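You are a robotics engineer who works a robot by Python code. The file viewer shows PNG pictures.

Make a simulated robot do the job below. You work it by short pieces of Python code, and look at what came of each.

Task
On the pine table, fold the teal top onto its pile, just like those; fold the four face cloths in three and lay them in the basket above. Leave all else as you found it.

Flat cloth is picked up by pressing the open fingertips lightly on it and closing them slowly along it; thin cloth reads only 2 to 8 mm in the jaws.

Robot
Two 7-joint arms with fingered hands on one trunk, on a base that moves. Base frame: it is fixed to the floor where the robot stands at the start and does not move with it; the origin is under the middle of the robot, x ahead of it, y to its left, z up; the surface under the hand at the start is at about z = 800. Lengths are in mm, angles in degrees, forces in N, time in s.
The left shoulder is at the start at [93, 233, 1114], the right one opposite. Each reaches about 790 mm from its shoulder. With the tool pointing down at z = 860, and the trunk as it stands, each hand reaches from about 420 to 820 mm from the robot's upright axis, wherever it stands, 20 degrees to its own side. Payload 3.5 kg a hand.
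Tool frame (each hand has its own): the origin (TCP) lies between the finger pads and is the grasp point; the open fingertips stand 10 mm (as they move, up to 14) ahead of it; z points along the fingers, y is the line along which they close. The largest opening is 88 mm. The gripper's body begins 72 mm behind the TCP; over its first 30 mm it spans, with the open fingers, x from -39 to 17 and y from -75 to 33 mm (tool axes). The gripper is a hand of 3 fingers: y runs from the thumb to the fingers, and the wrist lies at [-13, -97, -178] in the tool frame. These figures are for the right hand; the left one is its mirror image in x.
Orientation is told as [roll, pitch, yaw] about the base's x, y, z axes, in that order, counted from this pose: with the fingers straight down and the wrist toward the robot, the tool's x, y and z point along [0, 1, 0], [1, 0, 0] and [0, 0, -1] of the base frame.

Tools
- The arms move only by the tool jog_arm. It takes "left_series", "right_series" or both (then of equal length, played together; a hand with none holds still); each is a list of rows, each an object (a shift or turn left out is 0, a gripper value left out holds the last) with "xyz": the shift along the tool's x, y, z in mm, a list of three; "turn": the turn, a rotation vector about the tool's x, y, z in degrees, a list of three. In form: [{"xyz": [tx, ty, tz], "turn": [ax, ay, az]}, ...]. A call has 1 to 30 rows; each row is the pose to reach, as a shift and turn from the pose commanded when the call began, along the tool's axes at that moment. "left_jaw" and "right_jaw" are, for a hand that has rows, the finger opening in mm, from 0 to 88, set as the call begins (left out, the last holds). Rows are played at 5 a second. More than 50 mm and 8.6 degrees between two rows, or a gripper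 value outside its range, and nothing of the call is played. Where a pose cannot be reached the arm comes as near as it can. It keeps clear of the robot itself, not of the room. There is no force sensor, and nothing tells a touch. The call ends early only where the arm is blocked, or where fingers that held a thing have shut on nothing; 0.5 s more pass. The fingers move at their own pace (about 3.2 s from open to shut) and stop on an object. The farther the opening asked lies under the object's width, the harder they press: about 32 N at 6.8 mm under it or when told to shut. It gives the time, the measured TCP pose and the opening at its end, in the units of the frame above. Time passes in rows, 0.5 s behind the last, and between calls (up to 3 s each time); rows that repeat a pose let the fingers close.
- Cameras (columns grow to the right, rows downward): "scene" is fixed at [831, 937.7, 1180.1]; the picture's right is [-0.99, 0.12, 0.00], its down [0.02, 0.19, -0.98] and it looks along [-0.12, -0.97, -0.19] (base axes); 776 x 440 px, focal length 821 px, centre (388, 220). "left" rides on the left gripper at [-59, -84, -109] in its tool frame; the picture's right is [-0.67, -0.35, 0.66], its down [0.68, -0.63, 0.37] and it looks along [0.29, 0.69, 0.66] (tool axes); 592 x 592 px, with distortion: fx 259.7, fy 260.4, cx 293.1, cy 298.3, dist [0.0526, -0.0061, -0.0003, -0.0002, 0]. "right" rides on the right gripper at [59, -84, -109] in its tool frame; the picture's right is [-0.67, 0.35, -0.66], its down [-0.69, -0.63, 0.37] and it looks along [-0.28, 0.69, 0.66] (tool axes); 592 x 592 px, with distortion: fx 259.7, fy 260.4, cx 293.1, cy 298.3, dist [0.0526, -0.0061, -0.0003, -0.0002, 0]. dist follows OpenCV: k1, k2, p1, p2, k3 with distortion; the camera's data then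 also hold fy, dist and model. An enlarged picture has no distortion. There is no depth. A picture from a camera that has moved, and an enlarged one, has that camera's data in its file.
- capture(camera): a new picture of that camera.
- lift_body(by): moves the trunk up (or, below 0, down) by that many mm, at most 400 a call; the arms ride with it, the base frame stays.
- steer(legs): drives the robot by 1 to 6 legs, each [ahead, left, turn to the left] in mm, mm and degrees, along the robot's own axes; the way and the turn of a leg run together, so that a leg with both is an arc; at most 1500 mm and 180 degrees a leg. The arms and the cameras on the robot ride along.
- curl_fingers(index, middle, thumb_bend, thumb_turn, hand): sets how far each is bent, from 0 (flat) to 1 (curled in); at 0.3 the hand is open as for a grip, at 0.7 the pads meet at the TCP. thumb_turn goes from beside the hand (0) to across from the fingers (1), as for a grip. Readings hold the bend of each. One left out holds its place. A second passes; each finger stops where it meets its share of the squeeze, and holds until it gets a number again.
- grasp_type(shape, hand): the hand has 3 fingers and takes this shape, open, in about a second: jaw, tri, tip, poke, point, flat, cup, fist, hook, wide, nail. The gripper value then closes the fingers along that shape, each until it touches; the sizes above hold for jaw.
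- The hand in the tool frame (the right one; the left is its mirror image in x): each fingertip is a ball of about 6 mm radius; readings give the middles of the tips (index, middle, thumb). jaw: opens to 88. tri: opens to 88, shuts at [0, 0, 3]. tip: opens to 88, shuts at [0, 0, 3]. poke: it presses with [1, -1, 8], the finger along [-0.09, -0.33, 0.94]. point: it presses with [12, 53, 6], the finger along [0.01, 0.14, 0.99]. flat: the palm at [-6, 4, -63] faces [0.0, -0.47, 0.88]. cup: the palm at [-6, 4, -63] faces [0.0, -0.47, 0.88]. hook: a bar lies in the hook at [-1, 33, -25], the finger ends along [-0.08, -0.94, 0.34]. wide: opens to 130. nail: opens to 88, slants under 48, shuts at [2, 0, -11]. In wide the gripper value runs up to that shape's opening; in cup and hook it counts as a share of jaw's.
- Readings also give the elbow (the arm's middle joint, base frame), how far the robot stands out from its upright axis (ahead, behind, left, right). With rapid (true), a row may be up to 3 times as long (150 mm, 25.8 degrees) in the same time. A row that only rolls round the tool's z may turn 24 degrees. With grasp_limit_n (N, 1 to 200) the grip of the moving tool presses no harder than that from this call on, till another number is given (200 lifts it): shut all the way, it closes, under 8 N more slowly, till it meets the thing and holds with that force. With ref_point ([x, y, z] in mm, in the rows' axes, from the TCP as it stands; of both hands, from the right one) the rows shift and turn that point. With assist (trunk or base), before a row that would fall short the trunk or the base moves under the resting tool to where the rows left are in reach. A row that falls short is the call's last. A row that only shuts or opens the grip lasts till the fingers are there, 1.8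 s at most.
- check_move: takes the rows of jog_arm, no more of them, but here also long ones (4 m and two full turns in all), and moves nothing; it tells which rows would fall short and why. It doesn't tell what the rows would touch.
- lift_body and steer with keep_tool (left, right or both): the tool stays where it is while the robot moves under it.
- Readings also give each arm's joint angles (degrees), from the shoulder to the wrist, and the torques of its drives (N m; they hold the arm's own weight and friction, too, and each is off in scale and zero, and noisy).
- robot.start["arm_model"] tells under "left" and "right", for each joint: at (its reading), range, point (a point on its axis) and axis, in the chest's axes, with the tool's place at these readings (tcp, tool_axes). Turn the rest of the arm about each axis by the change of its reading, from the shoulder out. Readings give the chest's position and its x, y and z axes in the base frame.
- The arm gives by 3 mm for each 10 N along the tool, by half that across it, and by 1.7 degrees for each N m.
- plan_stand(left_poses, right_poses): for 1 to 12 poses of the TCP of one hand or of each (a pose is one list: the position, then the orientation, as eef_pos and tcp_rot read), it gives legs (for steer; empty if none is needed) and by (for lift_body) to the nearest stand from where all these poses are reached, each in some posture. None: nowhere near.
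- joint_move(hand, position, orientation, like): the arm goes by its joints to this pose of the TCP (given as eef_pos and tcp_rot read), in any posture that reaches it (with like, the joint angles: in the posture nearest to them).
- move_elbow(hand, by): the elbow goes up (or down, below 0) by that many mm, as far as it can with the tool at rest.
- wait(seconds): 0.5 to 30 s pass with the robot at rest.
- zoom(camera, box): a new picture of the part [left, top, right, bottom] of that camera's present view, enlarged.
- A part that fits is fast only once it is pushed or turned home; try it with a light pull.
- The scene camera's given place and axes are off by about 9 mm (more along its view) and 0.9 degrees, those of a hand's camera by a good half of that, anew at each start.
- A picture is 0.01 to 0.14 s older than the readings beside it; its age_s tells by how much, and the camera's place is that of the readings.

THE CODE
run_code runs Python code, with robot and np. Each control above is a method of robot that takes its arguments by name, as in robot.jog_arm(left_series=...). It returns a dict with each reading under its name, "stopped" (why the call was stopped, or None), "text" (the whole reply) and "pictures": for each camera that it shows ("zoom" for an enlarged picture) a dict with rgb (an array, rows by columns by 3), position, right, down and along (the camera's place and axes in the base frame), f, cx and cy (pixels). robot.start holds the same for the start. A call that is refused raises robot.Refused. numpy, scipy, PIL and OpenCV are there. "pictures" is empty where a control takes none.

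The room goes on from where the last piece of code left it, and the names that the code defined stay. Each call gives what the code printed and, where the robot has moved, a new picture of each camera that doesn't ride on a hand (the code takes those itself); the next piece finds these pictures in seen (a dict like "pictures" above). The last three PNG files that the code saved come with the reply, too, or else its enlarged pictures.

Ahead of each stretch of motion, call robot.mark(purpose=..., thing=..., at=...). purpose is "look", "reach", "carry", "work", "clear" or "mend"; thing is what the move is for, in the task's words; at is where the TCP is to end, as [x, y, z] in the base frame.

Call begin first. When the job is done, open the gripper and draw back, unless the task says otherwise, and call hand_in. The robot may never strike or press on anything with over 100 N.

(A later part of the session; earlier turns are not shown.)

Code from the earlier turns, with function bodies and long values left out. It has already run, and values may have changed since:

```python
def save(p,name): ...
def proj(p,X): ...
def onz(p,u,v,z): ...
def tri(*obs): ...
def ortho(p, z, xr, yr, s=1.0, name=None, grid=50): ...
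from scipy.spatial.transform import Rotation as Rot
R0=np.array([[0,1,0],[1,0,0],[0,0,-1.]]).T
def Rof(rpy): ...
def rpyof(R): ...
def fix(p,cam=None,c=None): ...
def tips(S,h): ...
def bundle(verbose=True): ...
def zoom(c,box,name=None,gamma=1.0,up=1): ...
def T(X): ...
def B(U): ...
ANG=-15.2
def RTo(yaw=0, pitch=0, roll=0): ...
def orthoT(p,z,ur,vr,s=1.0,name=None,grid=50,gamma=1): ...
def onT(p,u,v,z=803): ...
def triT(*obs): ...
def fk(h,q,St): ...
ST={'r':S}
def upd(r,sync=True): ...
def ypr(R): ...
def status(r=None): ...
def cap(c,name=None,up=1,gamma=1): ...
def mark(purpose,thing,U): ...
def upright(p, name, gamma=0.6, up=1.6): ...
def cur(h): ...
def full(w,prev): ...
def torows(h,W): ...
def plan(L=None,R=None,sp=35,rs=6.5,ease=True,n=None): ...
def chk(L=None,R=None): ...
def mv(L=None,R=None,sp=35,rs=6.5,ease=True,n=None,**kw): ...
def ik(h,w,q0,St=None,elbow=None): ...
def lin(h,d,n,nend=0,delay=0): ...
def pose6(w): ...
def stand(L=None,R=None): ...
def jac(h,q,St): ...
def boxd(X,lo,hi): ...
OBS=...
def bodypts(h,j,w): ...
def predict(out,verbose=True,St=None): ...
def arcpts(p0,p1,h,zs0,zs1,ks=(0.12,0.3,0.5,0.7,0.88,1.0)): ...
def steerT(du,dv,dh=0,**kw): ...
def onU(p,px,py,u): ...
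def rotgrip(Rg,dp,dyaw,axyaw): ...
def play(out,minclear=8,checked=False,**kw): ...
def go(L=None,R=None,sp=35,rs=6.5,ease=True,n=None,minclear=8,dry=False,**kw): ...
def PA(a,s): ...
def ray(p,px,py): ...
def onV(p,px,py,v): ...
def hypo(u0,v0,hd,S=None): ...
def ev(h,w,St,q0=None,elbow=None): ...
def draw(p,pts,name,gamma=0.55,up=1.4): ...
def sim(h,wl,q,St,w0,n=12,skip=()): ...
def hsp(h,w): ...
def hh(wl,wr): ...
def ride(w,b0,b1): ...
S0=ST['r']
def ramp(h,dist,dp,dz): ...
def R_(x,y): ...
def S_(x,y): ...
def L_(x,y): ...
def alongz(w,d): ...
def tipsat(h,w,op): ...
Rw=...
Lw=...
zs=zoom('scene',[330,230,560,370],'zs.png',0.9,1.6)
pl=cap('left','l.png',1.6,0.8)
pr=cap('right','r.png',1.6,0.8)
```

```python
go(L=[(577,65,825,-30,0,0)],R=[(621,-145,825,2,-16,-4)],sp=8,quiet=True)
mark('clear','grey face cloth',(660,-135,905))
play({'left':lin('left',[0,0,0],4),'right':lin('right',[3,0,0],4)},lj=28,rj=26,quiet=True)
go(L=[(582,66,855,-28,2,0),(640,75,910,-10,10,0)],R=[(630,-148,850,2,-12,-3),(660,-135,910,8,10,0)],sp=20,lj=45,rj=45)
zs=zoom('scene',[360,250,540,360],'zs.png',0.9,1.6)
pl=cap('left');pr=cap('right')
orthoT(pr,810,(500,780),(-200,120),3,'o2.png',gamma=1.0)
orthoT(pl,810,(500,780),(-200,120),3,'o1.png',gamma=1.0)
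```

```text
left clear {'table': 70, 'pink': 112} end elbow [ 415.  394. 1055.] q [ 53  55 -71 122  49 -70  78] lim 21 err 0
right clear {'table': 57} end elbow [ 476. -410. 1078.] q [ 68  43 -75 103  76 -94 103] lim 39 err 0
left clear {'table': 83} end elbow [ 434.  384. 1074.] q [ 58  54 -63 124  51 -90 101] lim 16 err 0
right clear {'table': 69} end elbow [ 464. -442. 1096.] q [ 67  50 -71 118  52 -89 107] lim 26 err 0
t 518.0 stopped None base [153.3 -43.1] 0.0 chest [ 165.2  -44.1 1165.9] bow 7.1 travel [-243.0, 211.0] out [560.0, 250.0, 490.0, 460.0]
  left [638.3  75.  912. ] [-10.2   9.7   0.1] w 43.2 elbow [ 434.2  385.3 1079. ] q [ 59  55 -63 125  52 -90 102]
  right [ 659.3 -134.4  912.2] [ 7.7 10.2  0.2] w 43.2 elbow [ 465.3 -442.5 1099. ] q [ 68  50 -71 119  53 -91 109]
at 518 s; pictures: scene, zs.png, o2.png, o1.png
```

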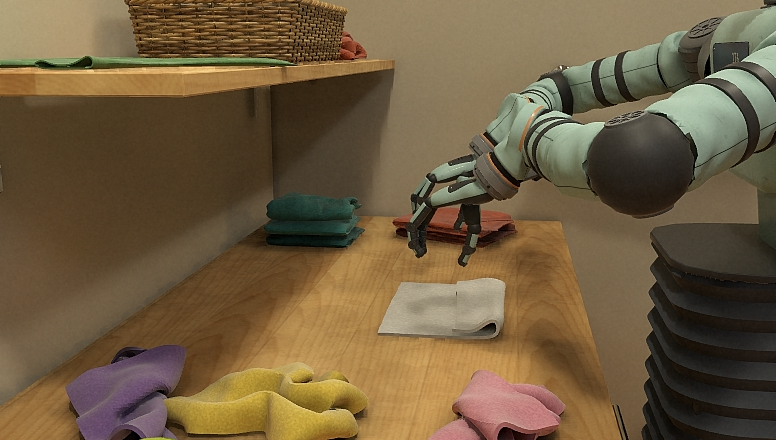

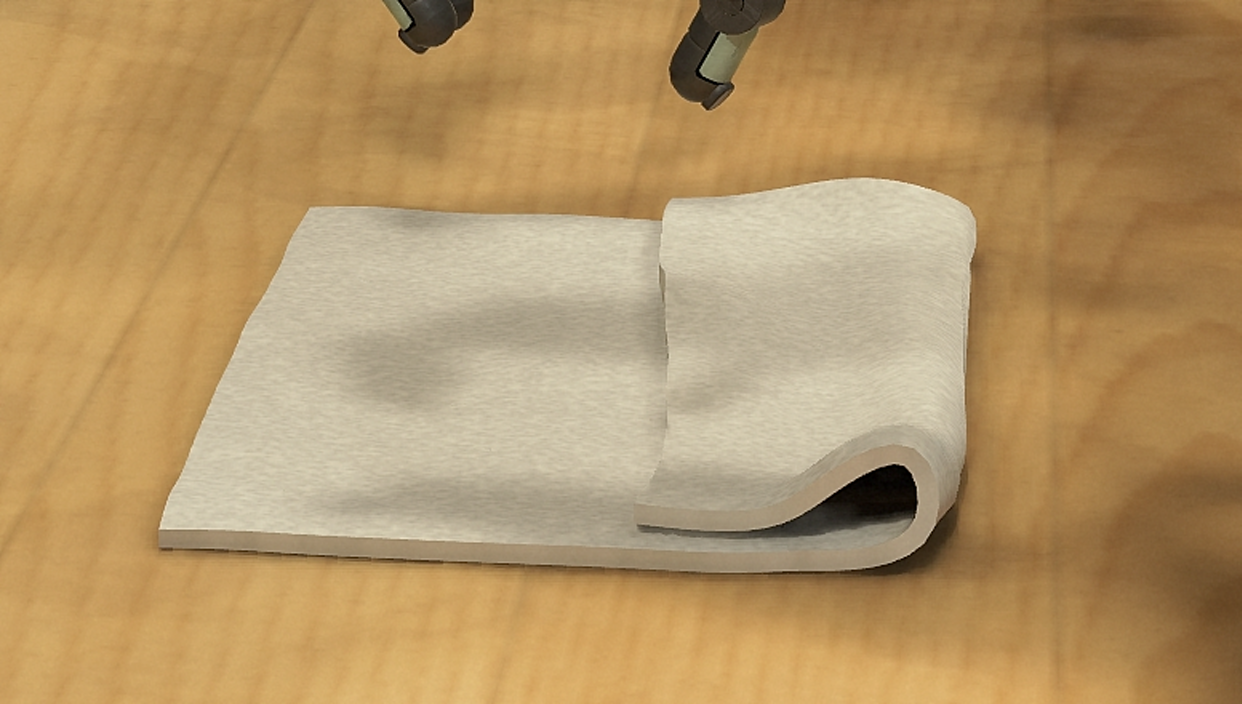

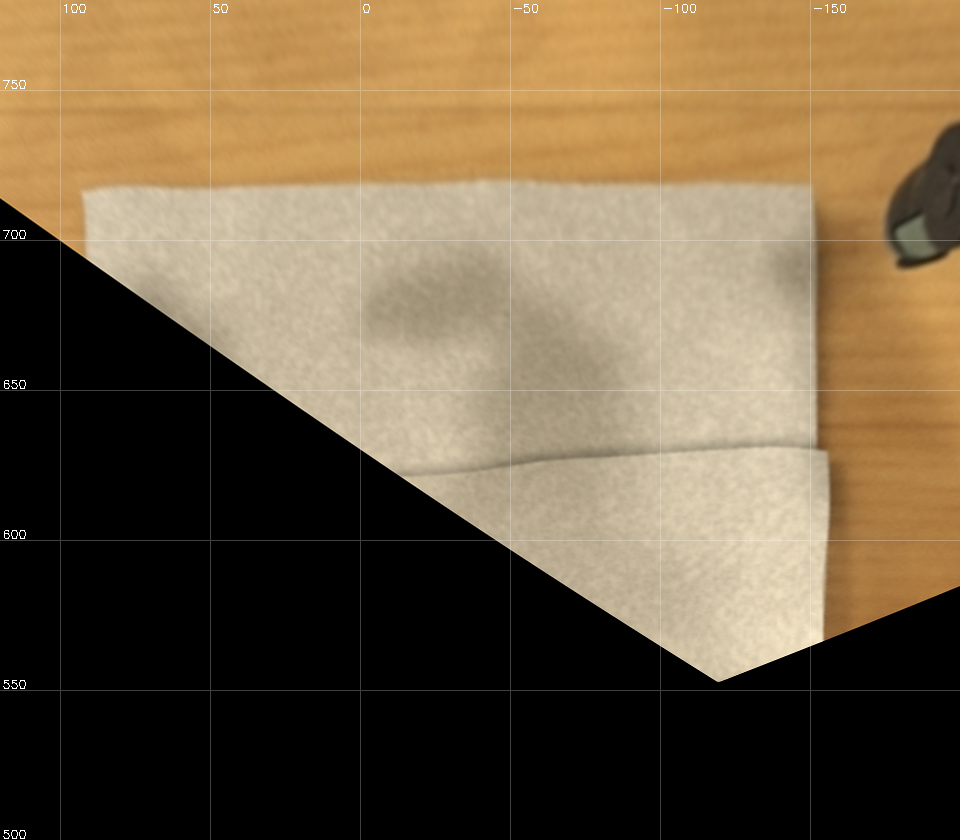

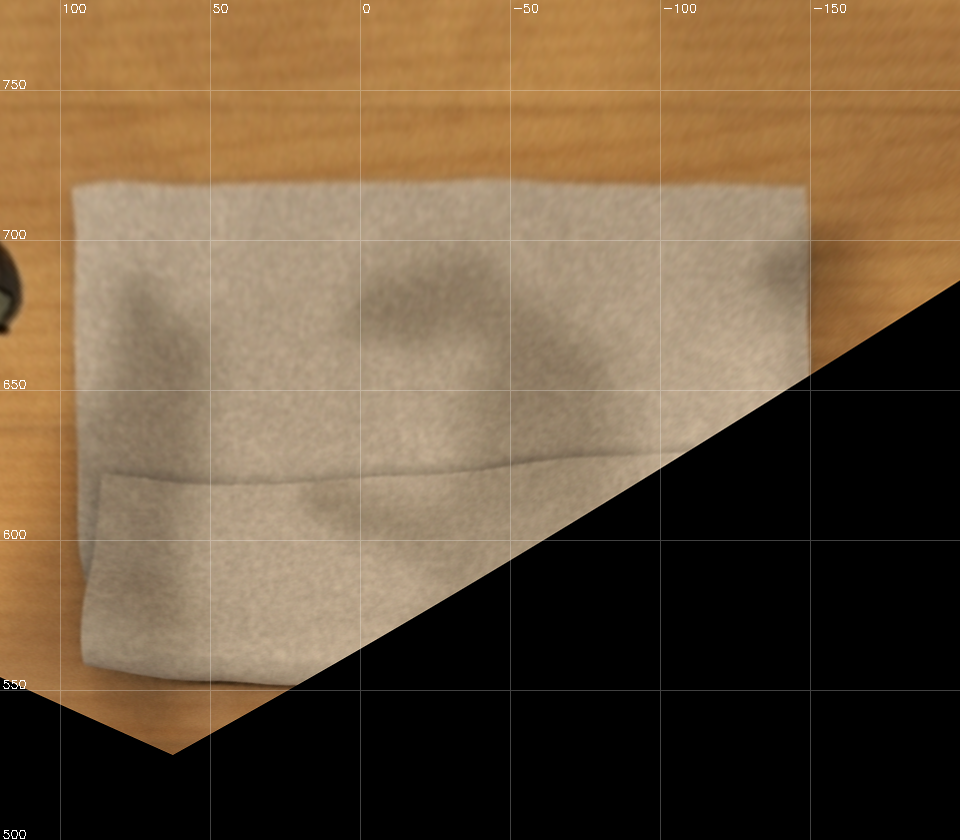

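```python
print(ST['r']['chest position'],np.round(ST['r']['chest axes'],3), ANG)
print(T(S0['chest position']),T([*S0['robot x, y, heading'][:2],0]),np.round(S0['chest axes'],3))
def pose(w):
    w=list(w)+[0]*(6-len(w));R=RTo(*w[3:]);e=Rot.from_matrix(R@R0.T).as_euler('xyz',degrees=True)
    return [float(x) for x in list(B(w[:3]))+list(e)]
print(pose(cur('left')),ST['r']['left_tcp_rot'])
for u,z,p in ((880,1190,0),(930,1190,0),(930,1190,15),(965,1190,15),(965,1190,25),(1020,1190,25),(1020,1190,35),(950,1420,20)):
    r=robot.plan_stand(left_poses=[pose((u,-20,z,0,p))],right_poses=[pose((u,-205,z,0,p))])
    print(u,z,p,{k:r[k] for k in r if k in('legs','by')}, r['text'][:0])
```

```text
[147.8, -85.9, 1165.9] [[ 0.958 -0.261 -0.123]
 [ 0.263  0.965  0.   ]
 [ 0.119 -0.032  0.992]] -15.2
[ 237.6 -261.6  987.6] [ 156.2 -258.1    0. ] [[ 0.9   -0.245 -0.36 ]
 [ 0.262  0.965  0.001]
 [ 0.348 -0.095  0.933]]
[637.2747448603441, -95.42483724473003, 910.0, 0.0, -9.99999999999999, -25.2] [0.1, -9.7, -25.4]
880 1190 0 {'legs': None, 'by': None} 
930 1190 0 {'legs': None, 'by': None} 
930 1190 15 {'legs': None, 'by': None} 
965 1190 15 {'legs': None, 'by': None} 
965 1190 25 {'legs': None, 'by': None} 
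1020 1190 25 {'legs': None, 'by': None} 
1020 1190 35 {'legs': None, 'by': None} 
950 1420 20 {'legs': None, 'by': None}
at 518 s; pictures: scene
```

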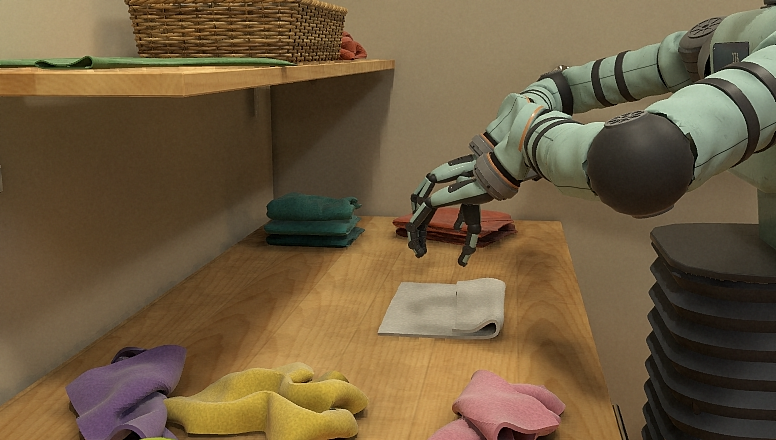

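```python
print(r['text'][:600]); print([k for k in r])
for u,z,p,y in ((880,1190,0,20),(930,1190,15,20),(965,1190,25,20),(1020,1190,35,10),(950,1420,20,20),(800,1200,20,20)):
    r=robot.plan_stand(left_poses=[pose((u,-20,z,-y,p))],right_poses=[pose((u,-205,z,y,p))])
    r2=robot.plan_stand(right_poses=[pose((u,-205,z,y,p))])
    print(u,z,p,r.get('legs'),r.get('by'),'| one',r2.get('legs'),r2.get('by'))
```

```text
legs: None
by: None
['stopped', 'text', 'legs', 'by', 'pictures']
880 1190 0 None None | one [[0.0, 0.0, 90.0]] 200.0
930 1190 15 None None | one [[75.0, -75.0, 0.0], [0.0, 0.0, 90.0]] 0.0
965 1190 25 None None | one [[75.0, -75.0, 0.0], [0.0, 0.0, 90.0]] 0.0
1020 1190 35 None None | one [[75.0, -75.0, 0.0], [0.0, 0.0, 90.0]] 0.0
950 1420 20 None None | one [[75.0, -75.0, 0.0], [0.0, 0.0, 90.0]] 200.0
800 1200 20 [[0.0, -75.0, 0.0]] 0.0 | one [] 0.0
at 518 s; pictures: scene
```

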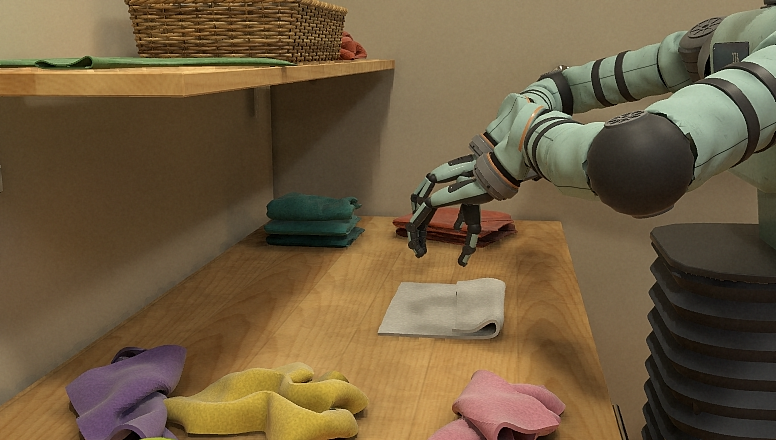

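```python
OBS.pop('basket')
OBS['bfront']=([832,-292,1160],[851,64,1250]);OBS['bback']=([1058,-292,1160],[1080,64,1250])
OBS['bleft']=([832,45,1160],[1080,64,1250]);OBS['bright']=([832,-292,1160],[1080,-273,1250])
Sup=dict(ST['r'])
def reach(h,w,St,q0):
    q=np.array(q0,float);w=np.array(list(w)+[0]*(6-len(w)),float);X=B(w[:3]);Rw=RTo(*w[3:])
    for it in range(150):
        J,j,t,A=jac(h,q,St)
        e=np.concatenate([X-t,200*Rot.from_matrix(Rw@A.T).as_rotvec()])
        e2=e*min(1,30/max(np.linalg.norm(e),1e-6))
        q+=np.degrees(J.T@np.linalg.solve(J@J.T+100*np.eye(6),e2))
        if np.linalg.norm(e)<0.2: break
    Pn,rr=bodypts(h,j,w)
    cl={k:int((boxd(Pn,*OBS[k])-rr).min()) for k in ('bfront','bleft','bright','bback','shelf','rail','wall')}
    return round(float(np.linalg.norm(e)),1),q.round().astype(int),{k:v for k,v in cl.items() if v<40},T(j[3]).round()
Sh=hypo(172,-113,0,Sup)
q0=[96,45,-67,96,85,-112,99]
for u,z,p,y in ((900,1195,5,15),(915,1200,12,15),(935,1205,18,15),(945,1215,24,12),(960,1215,26,12),(965,1225,32,12),(975,1240,40,12),(950,1340,35,12),(900,1430,40,12),(870,1260,25,12)):
    print((u,z,p,y),reach('right',(u,-208,z,y,p),Sh,q0),hh((u,-18,z,-y,p),(u,-208,z,y,p))[0])
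```

```text
(900, 1195, 5, 15) (0.1, array([111,  21, -49,  17,  92, -81,  26]), {'bfront': 18, 'bright': 30}, array([ 529., -309., 1272.])) 84
(915, 1200, 12, 15) (0.1, array([106,  27, -50,  30,  86, -75,  31]), {'bfront': 15, 'bright': 25}, array([ 536., -342., 1254.])) 90
(935, 1205, 18, 15) (0.0, array([106,  26, -49,  28,  83, -66,  27]), {'bfront': 12, 'bright': 20}, array([ 537., -340., 1251.])) 95
(945, 1215, 24, 12) (0.0, array([104,  28, -52,  35,  75, -61,  35]), {'bfront': 12, 'bright': 22}, array([ 538., -355., 1243.])) 85
(960, 1215, 26, 12) (0.1, array([106,  24, -51,  25,  76, -55,  27]), {'bfront': 4, 'bright': 18}, array([ 537., -331., 1248.])) 85
(965, 1225, 32, 12) (0.0, array([103,  28, -53,  35,  69, -49,  34]), {'bfront': 1, 'bright': 16}, array([ 539., -356., 1238.])) 88
(975, 1240, 40, 12) (0.1, array([101,  30, -56,  39,  61, -40,  40]), {'bfront': -2, 'bright': 14}, array([ 540., -368., 1232.])) 90
(950, 1340, 35, 12) (2.5, array([119,  22, -54,  11,  83, -50,  18]), {}, array([ 514., -300., 1311.])) 89
(900, 1430, 40, 12) (0.0, array([120,  32, -46,  34,  73, -63,  35]), {}, array([ 507., -350., 1331.])) 90
(870, 1260, 25, 12) (0.0, array([101,  42, -50,  68,  77, -78,  58]), {}, array([ 526., -428., 1249.])) 85
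at 518 s; pictures: none, as the robot has not moved
```

```python
print('crease L',onV(zs,937/1.6,500/1.6,92),'top',onV(zs,895/1.6,445/1.6,92),'crease R',onV(zs,976/1.6,230/1.6,-154),'top',onV(zs,865/1.6,178/1.6,-154))
for v,px in ((55,(965,450)),(0,(967,370)),(-60,(969,300)),(-115,(972,258))): print(v,onV(zs,px[0]/1.6,px[1]/1.6,v))
GL=(563,56,822,-14,34,0);GR=(567,-116,822,14,34,0)
print(np.round(tipsat('left',GL,36)),hh(GL,GR))
out=go(L=[(575,62,875,-12,25,0),(558,57,838,-14,34,0),GL],R=[(585,-122,875,12,25,0),(562,-117,838,14,34,0),GR],dry=True)
```

```text
crease L [558.2  92.  818.4] top [567.2  92.  829.9] crease R [ 552.3 -154.   805.7] top [ 580.5 -154.   818. ]
55 [552.9  55.  817.2]
0 [553.1   0.  817.6]
-60 [553.3 -60.  815.7]
-115 [ 553.  -115.   809.8]
[[583.  46. 833.]
 [586.  60. 833.]
 [545.  61. 807.]] (81, 17, 17, 'shelf', 358)
left clear {'table': 43, 'pink': 87} end elbow [362. 389. 985.] q [ 38  50 -80 126 -11 -85 118] lim 9 err 0
right clear {'table': 43} end elbow [ 405. -447.  997.] q [ 48  45 -89 124  -5 -94 127] lim 12 err 0
at 518 s; pictures: scene
```

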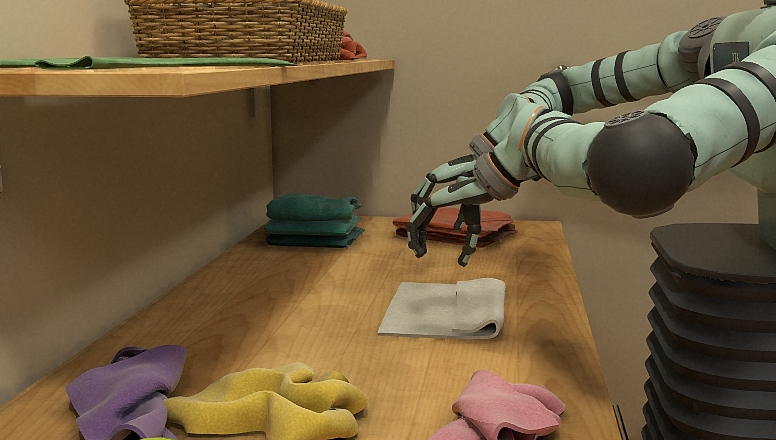

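```python
GL=(563,56,819.5,-14,34,0);GR=(564,-116,819.5,14,34,0)
mark('reach','grey face cloth',GR[:3])
go(L=[(575,62,875,-12,25,0),(557,57,838,-14,34,0),GL],R=[(585,-122,875,12,25,0),(558,-117,838,14,34,0),GR],sp=[30,22,10],lj=36,rj=36,quiet=True)
play({'left':lin('left',[9,-2,-5],6,3),'right':lin('right',[9,2,-6],6,3)},lj=0,rj=0,lim=18,quiet=True)
mark('work','grey face cloth',(706,-116,830))
go(L=[(590,56,850,-14,26,0)],R=[(593,-116,850,14,26,0)],sp=14)
zs=zoom('scene',[360,230,560,360],'zs.png',0.9,1.6)
pl=cap('left','l.png',1.5,0.9);pr=cap('right','r.png',1.5,0.9)
```

```text
left clear {'table': 41, 'pink': 86} end elbow [362. 389. 984.] q [ 38  49 -81 126 -12 -85 119] lim 9 err 0
right clear {'table': 41} end elbow [ 404. -447.  996.] q [ 47  45 -90 124  -5 -94 128] lim 12 err 0
left clear {'table': 47, 'pink': 81} end elbow [ 391.  389. 1015.] q [ 45  51 -75 128  10 -85 111] lim 15 err 0
right clear {'table': 46} end elbow [ 430. -448. 1034.] q [ 55  47 -84 126  14 -91 121] lim 18 err 0
t 523.6 stopped None base [153.3 -43.1] 0.0 chest [ 164.3  -44.  1166.3] bow 7.0 travel [-243.0, 211.0] out [460.0, 250.0, 500.0, 470.0]
  left [587.8  56.8 852. ] [-14.1  25.7  -0. ] w 0.0 elbow [ 389.2  390.7 1015. ] q [ 45  52 -74 130  10 -86 111]
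  right [ 592.6 -115.2  851.9] [13.6 26.1  0.3] w 0.0 elbow [ 430.5 -447.8 1032. ] q [ 55  47 -84 127  14 -92 121]
at 524 s; pictures: scene, zs.png, l.png, r.png
```

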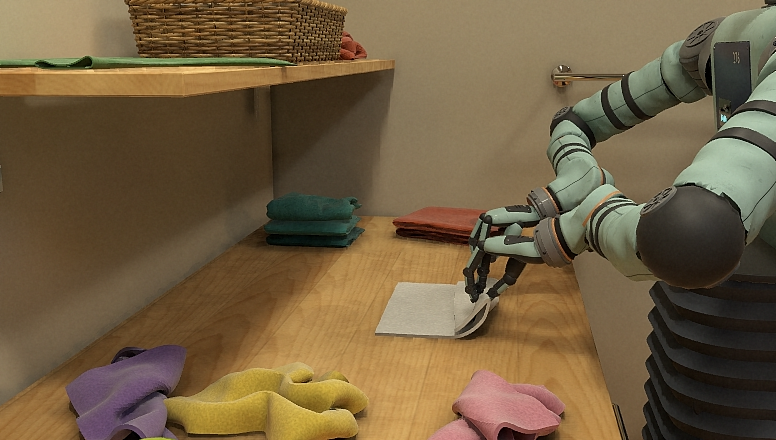

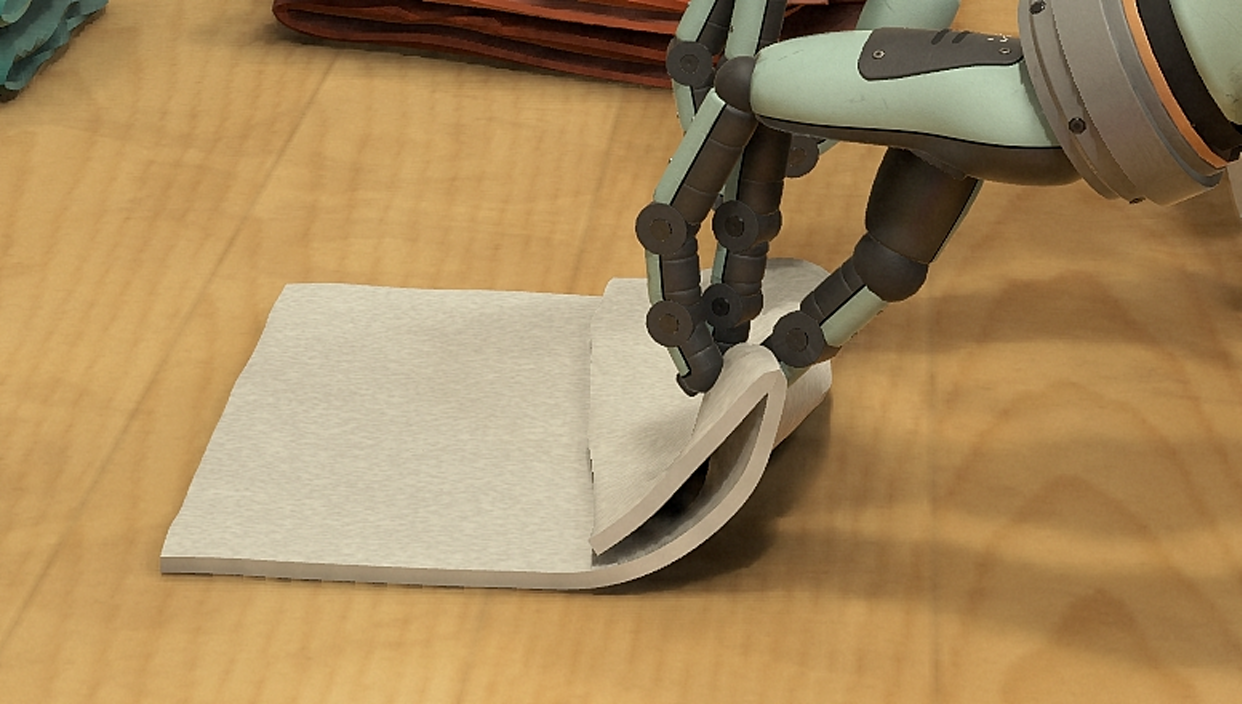

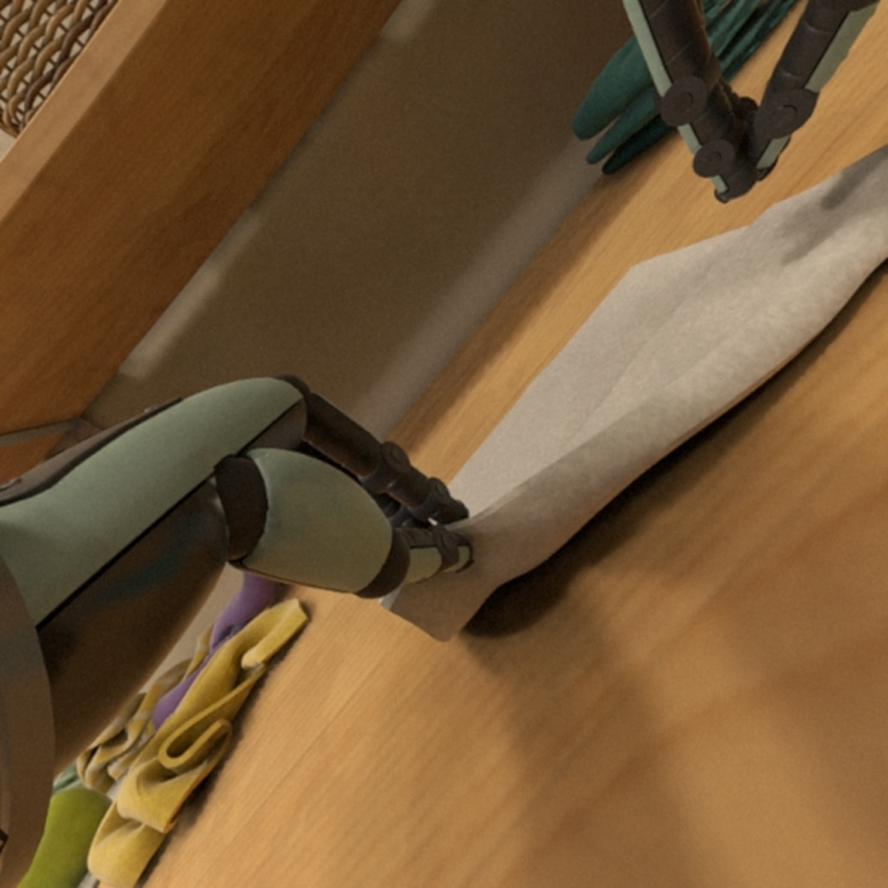

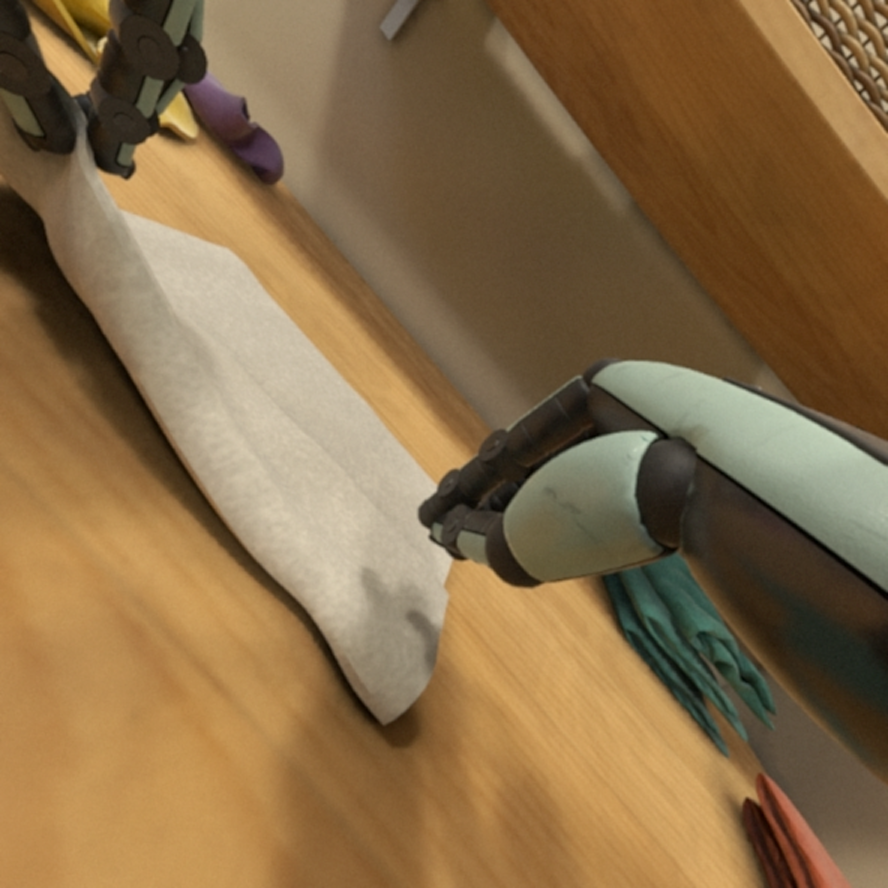

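```python
print('end',[onT(pr,385/1.5,722/1.5,z) for z in (806,810,815)], onV(zs,828/1.6,278/1.6,-154),onV(zs,790/1.6,259/1.6,-154))
for px in ((345,690),(305,612),(230,530),(160,430)):
    print(px,[onT(pr,px[0]/1.5,px[1]/1.5,z) for z in (803,808)])
print('flap corner',triT((pr,446/1.5,588/1.5),(zs,610/1.6,280/1.6)))
print('far',onT(zs,161/1.6,557/1.6,804),onT(zs,286/1.6,284/1.6,804))
for px in ((880,265),(830,320),(740,395)): print([onT(pl,px[0]/1.5,px[1]/1.5,z) for z in (803,808)])
zr=zoom('right',[130,300,330,500],'zr.png',0.9,1.5)
```

```text
end [array([ 558.2, -147.4,  806. ]), array([ 554.5, -145. ,  810. ]), array([ 549.8, -142. ,  815. ])] [ 564.1 -154.   812.9] [ 575.5 -154.   818.2]
(345, 690) [array([ 557.7, -131.2,  803. ]), array([ 553.2, -129.1,  808. ])]
(305, 612) [array([ 566.1, -105.1,  803. ]), array([ 561.2, -104.2,  808. ])]
(230, 530) [array([566.1, -67.9, 803. ]), array([561.2, -68.7, 808. ])]
(160, 430) [array([573.3, -26. , 803. ]), array([568. , -28.8, 808. ])]
flap corner (array([ 629.2, -150.2,  811.5]), [1.1, 1.1])
far [724.2  95.5 804. ] [ 727.  -152.9  804. ]
[array([ 566.4, -107.5,  803. ]), array([ 561.3, -101.6,  808. ])]
[array([566. , -84.8, 803. ]), array([560.9, -79.8, 808. ])]
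[array([572.7, -51.7, 803. ]), array([567.3, -48.2, 808. ])]
at 524 s; pictures: zr.png
```

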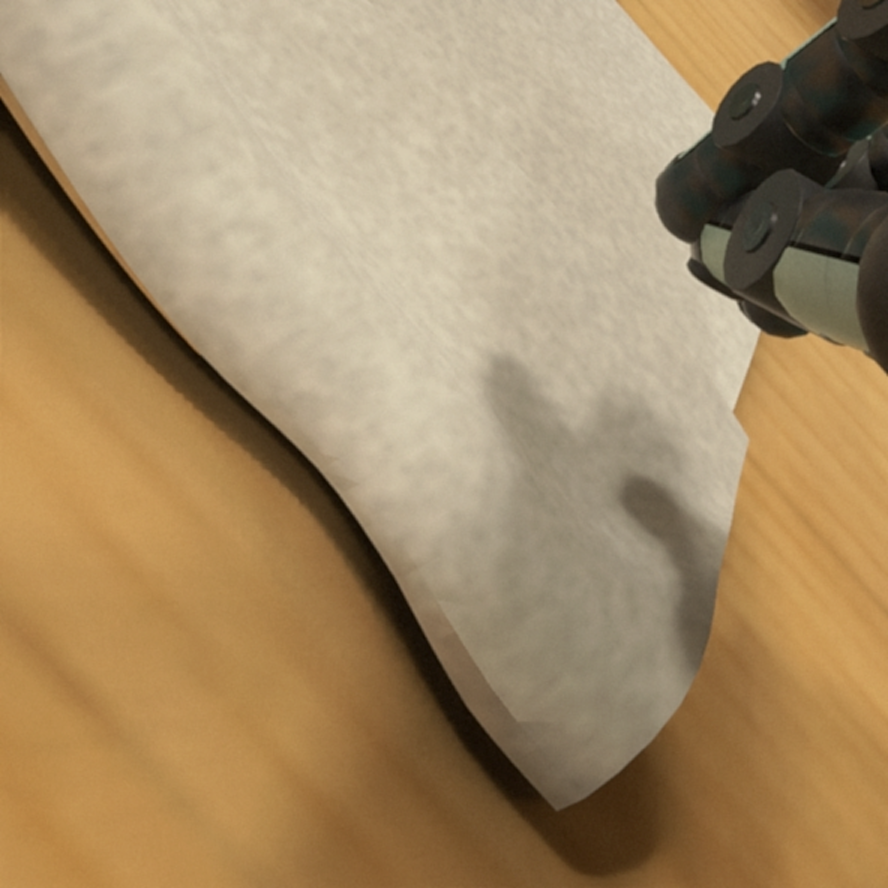

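```python
GR=(571,-119,812,12,14,0)
mark('mend','grey face cloth',GR[:3])
go(R=[(578,-118,842,12,18,0),(570,-119,826,12,15,0),GR],sp=[5,8,8],rj=38,quiet=True)
play({'right':lin('right',[4,1,-2.5,0,14],7,3)},rj=0,lim=18,quiet=True)
mark('work','grey face cloth',(706,-116,830))
go(R=[(596,-117,848,14,24,0)],sp=14)
zs=zoom('scene',[360,230,560,360],'zs.png',0.9,1.6)
pl=cap('left','l.png',1.5,0.9);pr=cap('right','r.png',1.5,0.9)
```

```text
right clear {'table': 63} end elbow [ 431. -440. 1026.] q [ 55  45 -84 124  26 -92 119] lim 16 err 0
right clear {'table': 54} end elbow [ 432. -447. 1040.] q [ 56  48 -84 125  16 -89 120] lim 18 err 0
t 529.5 stopped None base [153.3 -43.1] 0.0 chest [ 164.2  -43.9 1167.1] bow 7.0 travel [-243.0, 211.0] out [470.0, 250.0, 500.0, 470.0]
  left [587.9  56.6 852. ] [-14.2  25.8   0. ] w 0.0 elbow [ 389.2  390.7 1016. ] q [ 45  52 -74 130  10 -85 111]
  right [ 595.6 -115.9  850.3] [13.6 24.2  0.2] w 0.0 elbow [ 433.4 -447.  1036. ] q [ 56  47 -83 126  17 -92 120]
at 529 s; pictures: scene, zs.png, l.png, r.png
```

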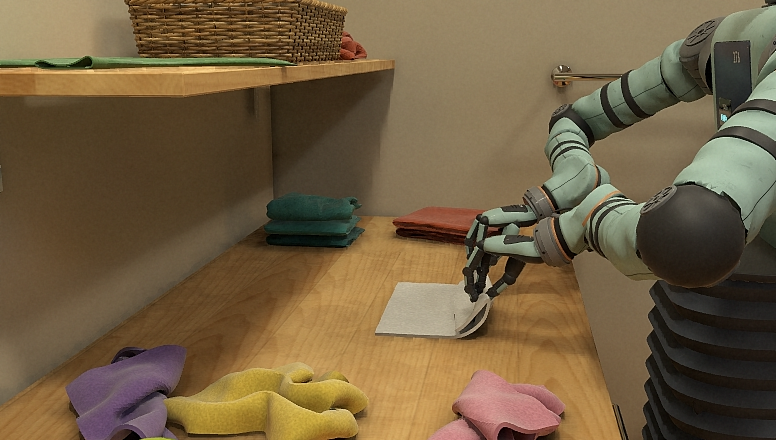

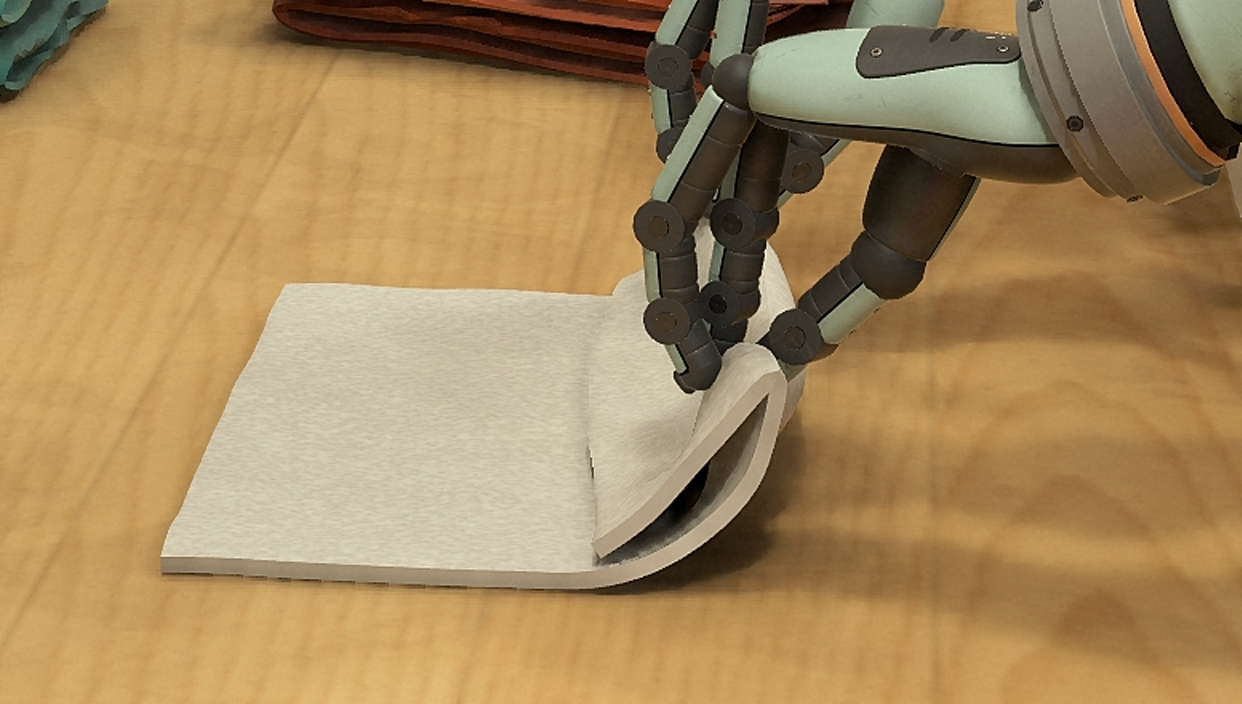

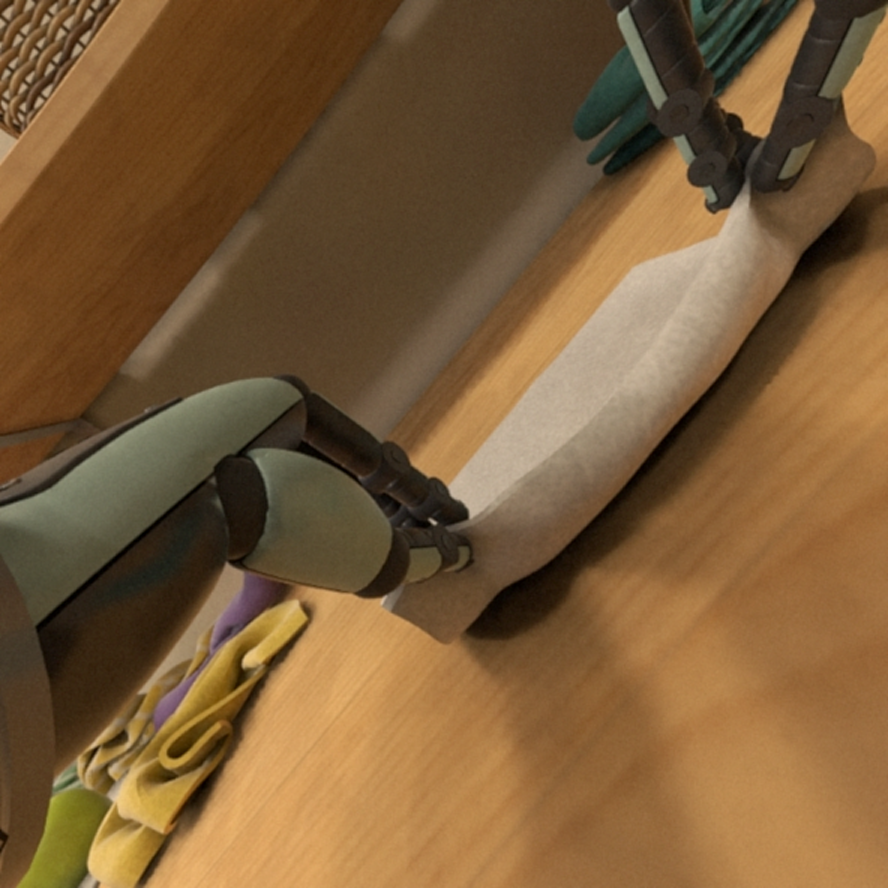

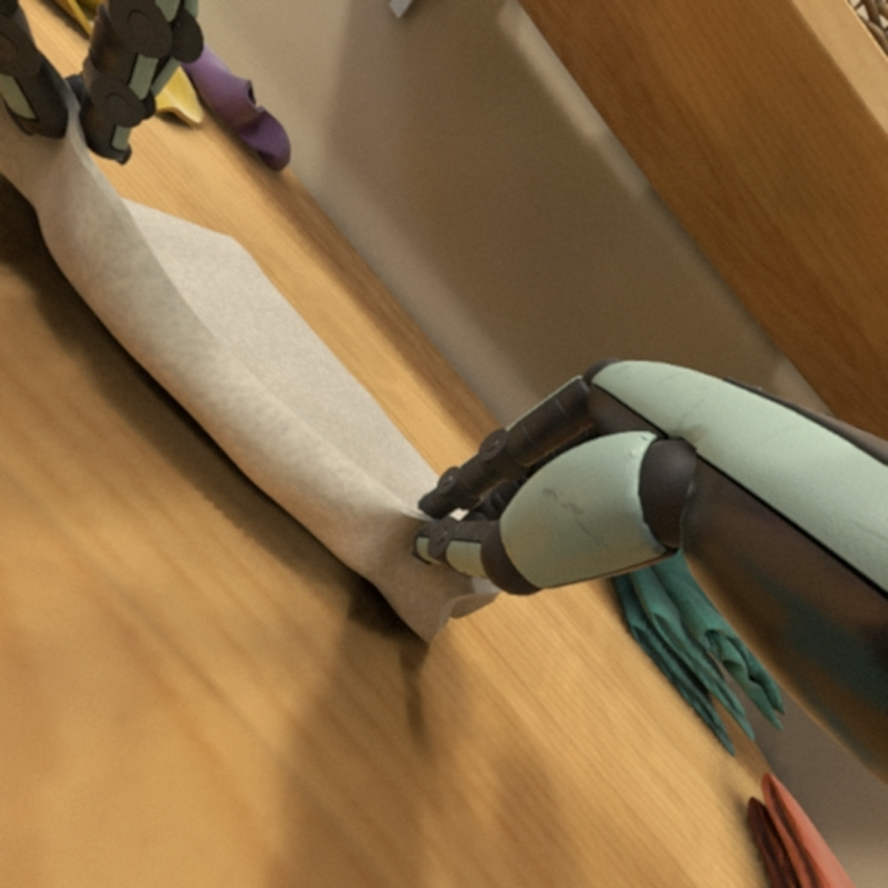

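```python
Lw=[(612,59,871,-13,16,0),(645,60,881,-12,3,0),(685,60,862,-11,-12,0),(711,59,831,-10,-24,0)]
Rw=[(614,-119,868,13,15,0),(646,-120,877,12,3,0),(685,-120,859,11,-12,0),(709,-119,830,10,-24,0)]
go(L=Lw,R=Rw,sp=14,rs=5)
zs=zoom('scene',[340,230,520,360],'zs.png',0.9,1.6)
pl=cap('left','l.png',1.5,0.9);pr=cap('right','r.png',1.5,0.9)
```

```text
left clear {'shelf': 115, 'table': 56, 'pink': 102} end elbow [ 498.  275. 1085.] q [ 73  34 -70  71  91 -85  68] lim 15 err 0
right clear {'shelf': 117, 'table': 55} end elbow [ 508. -340. 1104.] q [ 78  32 -78  69  94 -79  69] lim 18 err 0
t 532.4 stopped None base [153.3 -43.1] 0.0 chest [ 165.7  -44.1 1166. ] bow 7.1 travel [-243.0, 211.0] out [620.0, 250.0, 390.0, 370.0]
  left [708.5  58.8 833.2] [-10.1 -24.3  -0. ] w 0.0 elbow [ 496.9  280.1 1085. ] q [ 73  35 -69  74  91 -86  69]
  right [ 709.  -117.7  831.6] [  9.9 -23.9   0.4] w 0.0 elbow [ 508.4 -345.8 1104. ] q [ 78  32 -77  72  94 -80  71]
at 532 s; pictures: scene, zs.png, l.png, r.png
```

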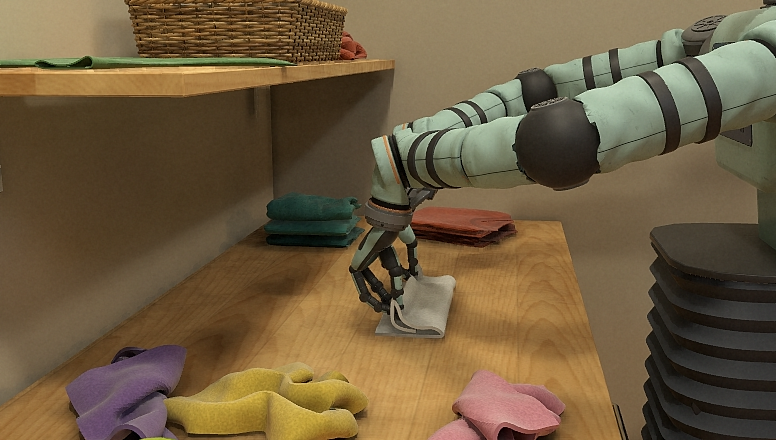

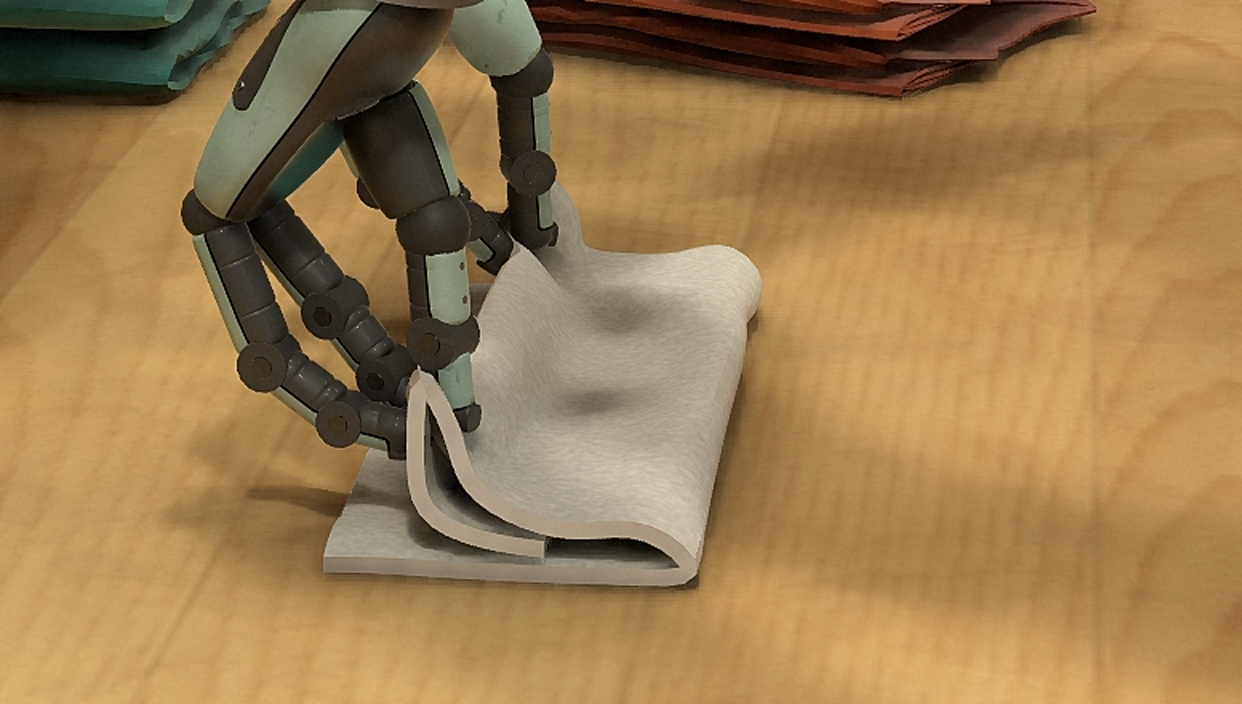

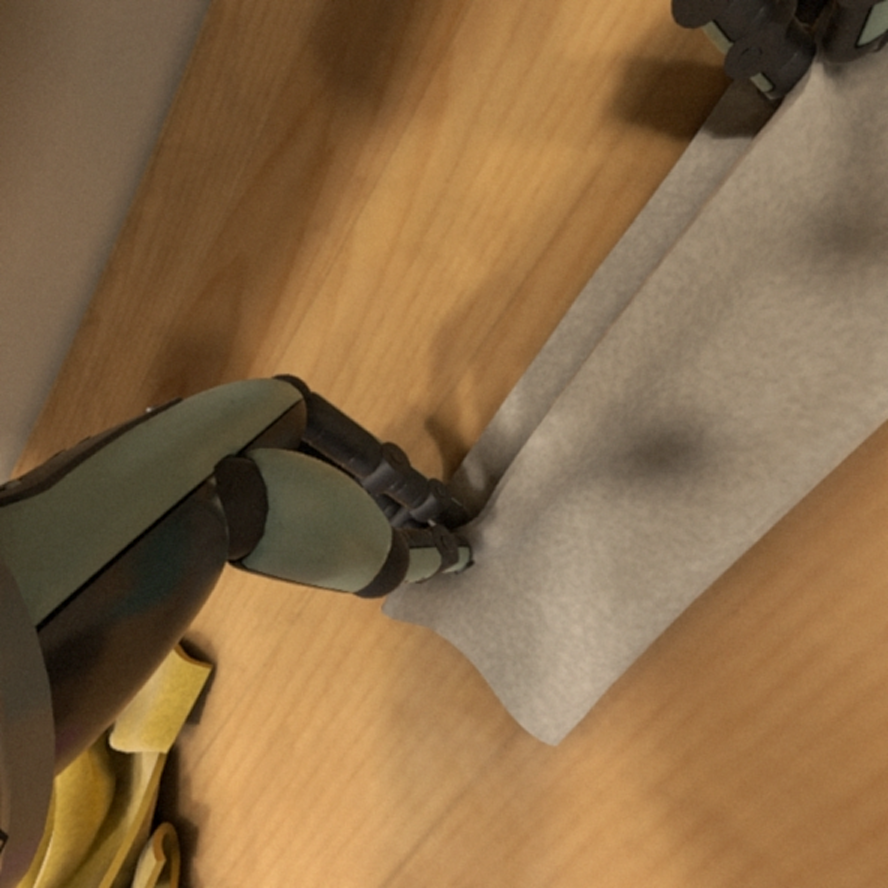

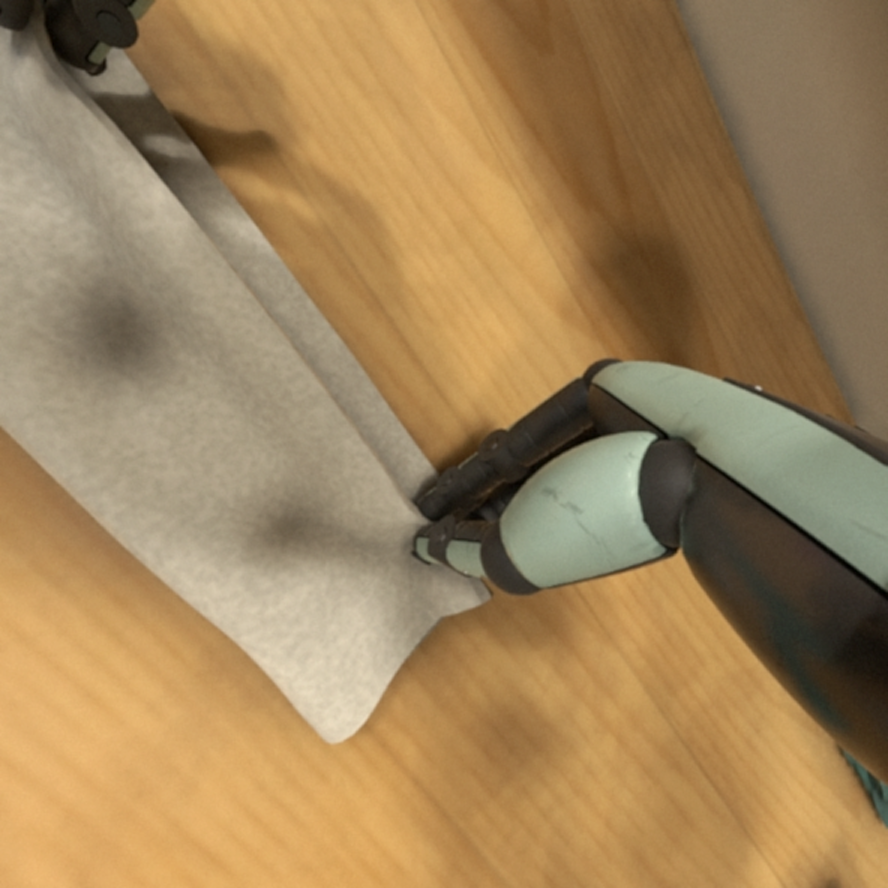

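```python
mark('work','grey face cloth',(709,-119,826))
go(L=[(711,59,828,-10,-10,0)],R=[(709,-119,828,10,-10,0)],n=6,lj=38,rj=38,quiet=True)
zs=zoom('scene',[345,250,495,360],'zs.png',0.9,1.6)
pl=cap('left','l.png',1.5,0.9);pr=cap('right','r.png',1.5,0.9)
print(np.round([T(t) for t in tips(ST['r'],'left')]))
```

```text
left clear {'table': 57} end elbow [ 482.  311. 1071.] q [ 68  40 -69  87  71 -76  77] lim 57 err 0
right clear {'table': 57} end elbow [ 498. -376. 1096.] q [ 75  38 -79  85  73 -72  82] lim 55 err 0
[[731.  50. 822.]
 [733.  63. 822.]
 [682.  64. 831.]]
at 534 s; pictures: scene, zs.png, l.png, r.png
```

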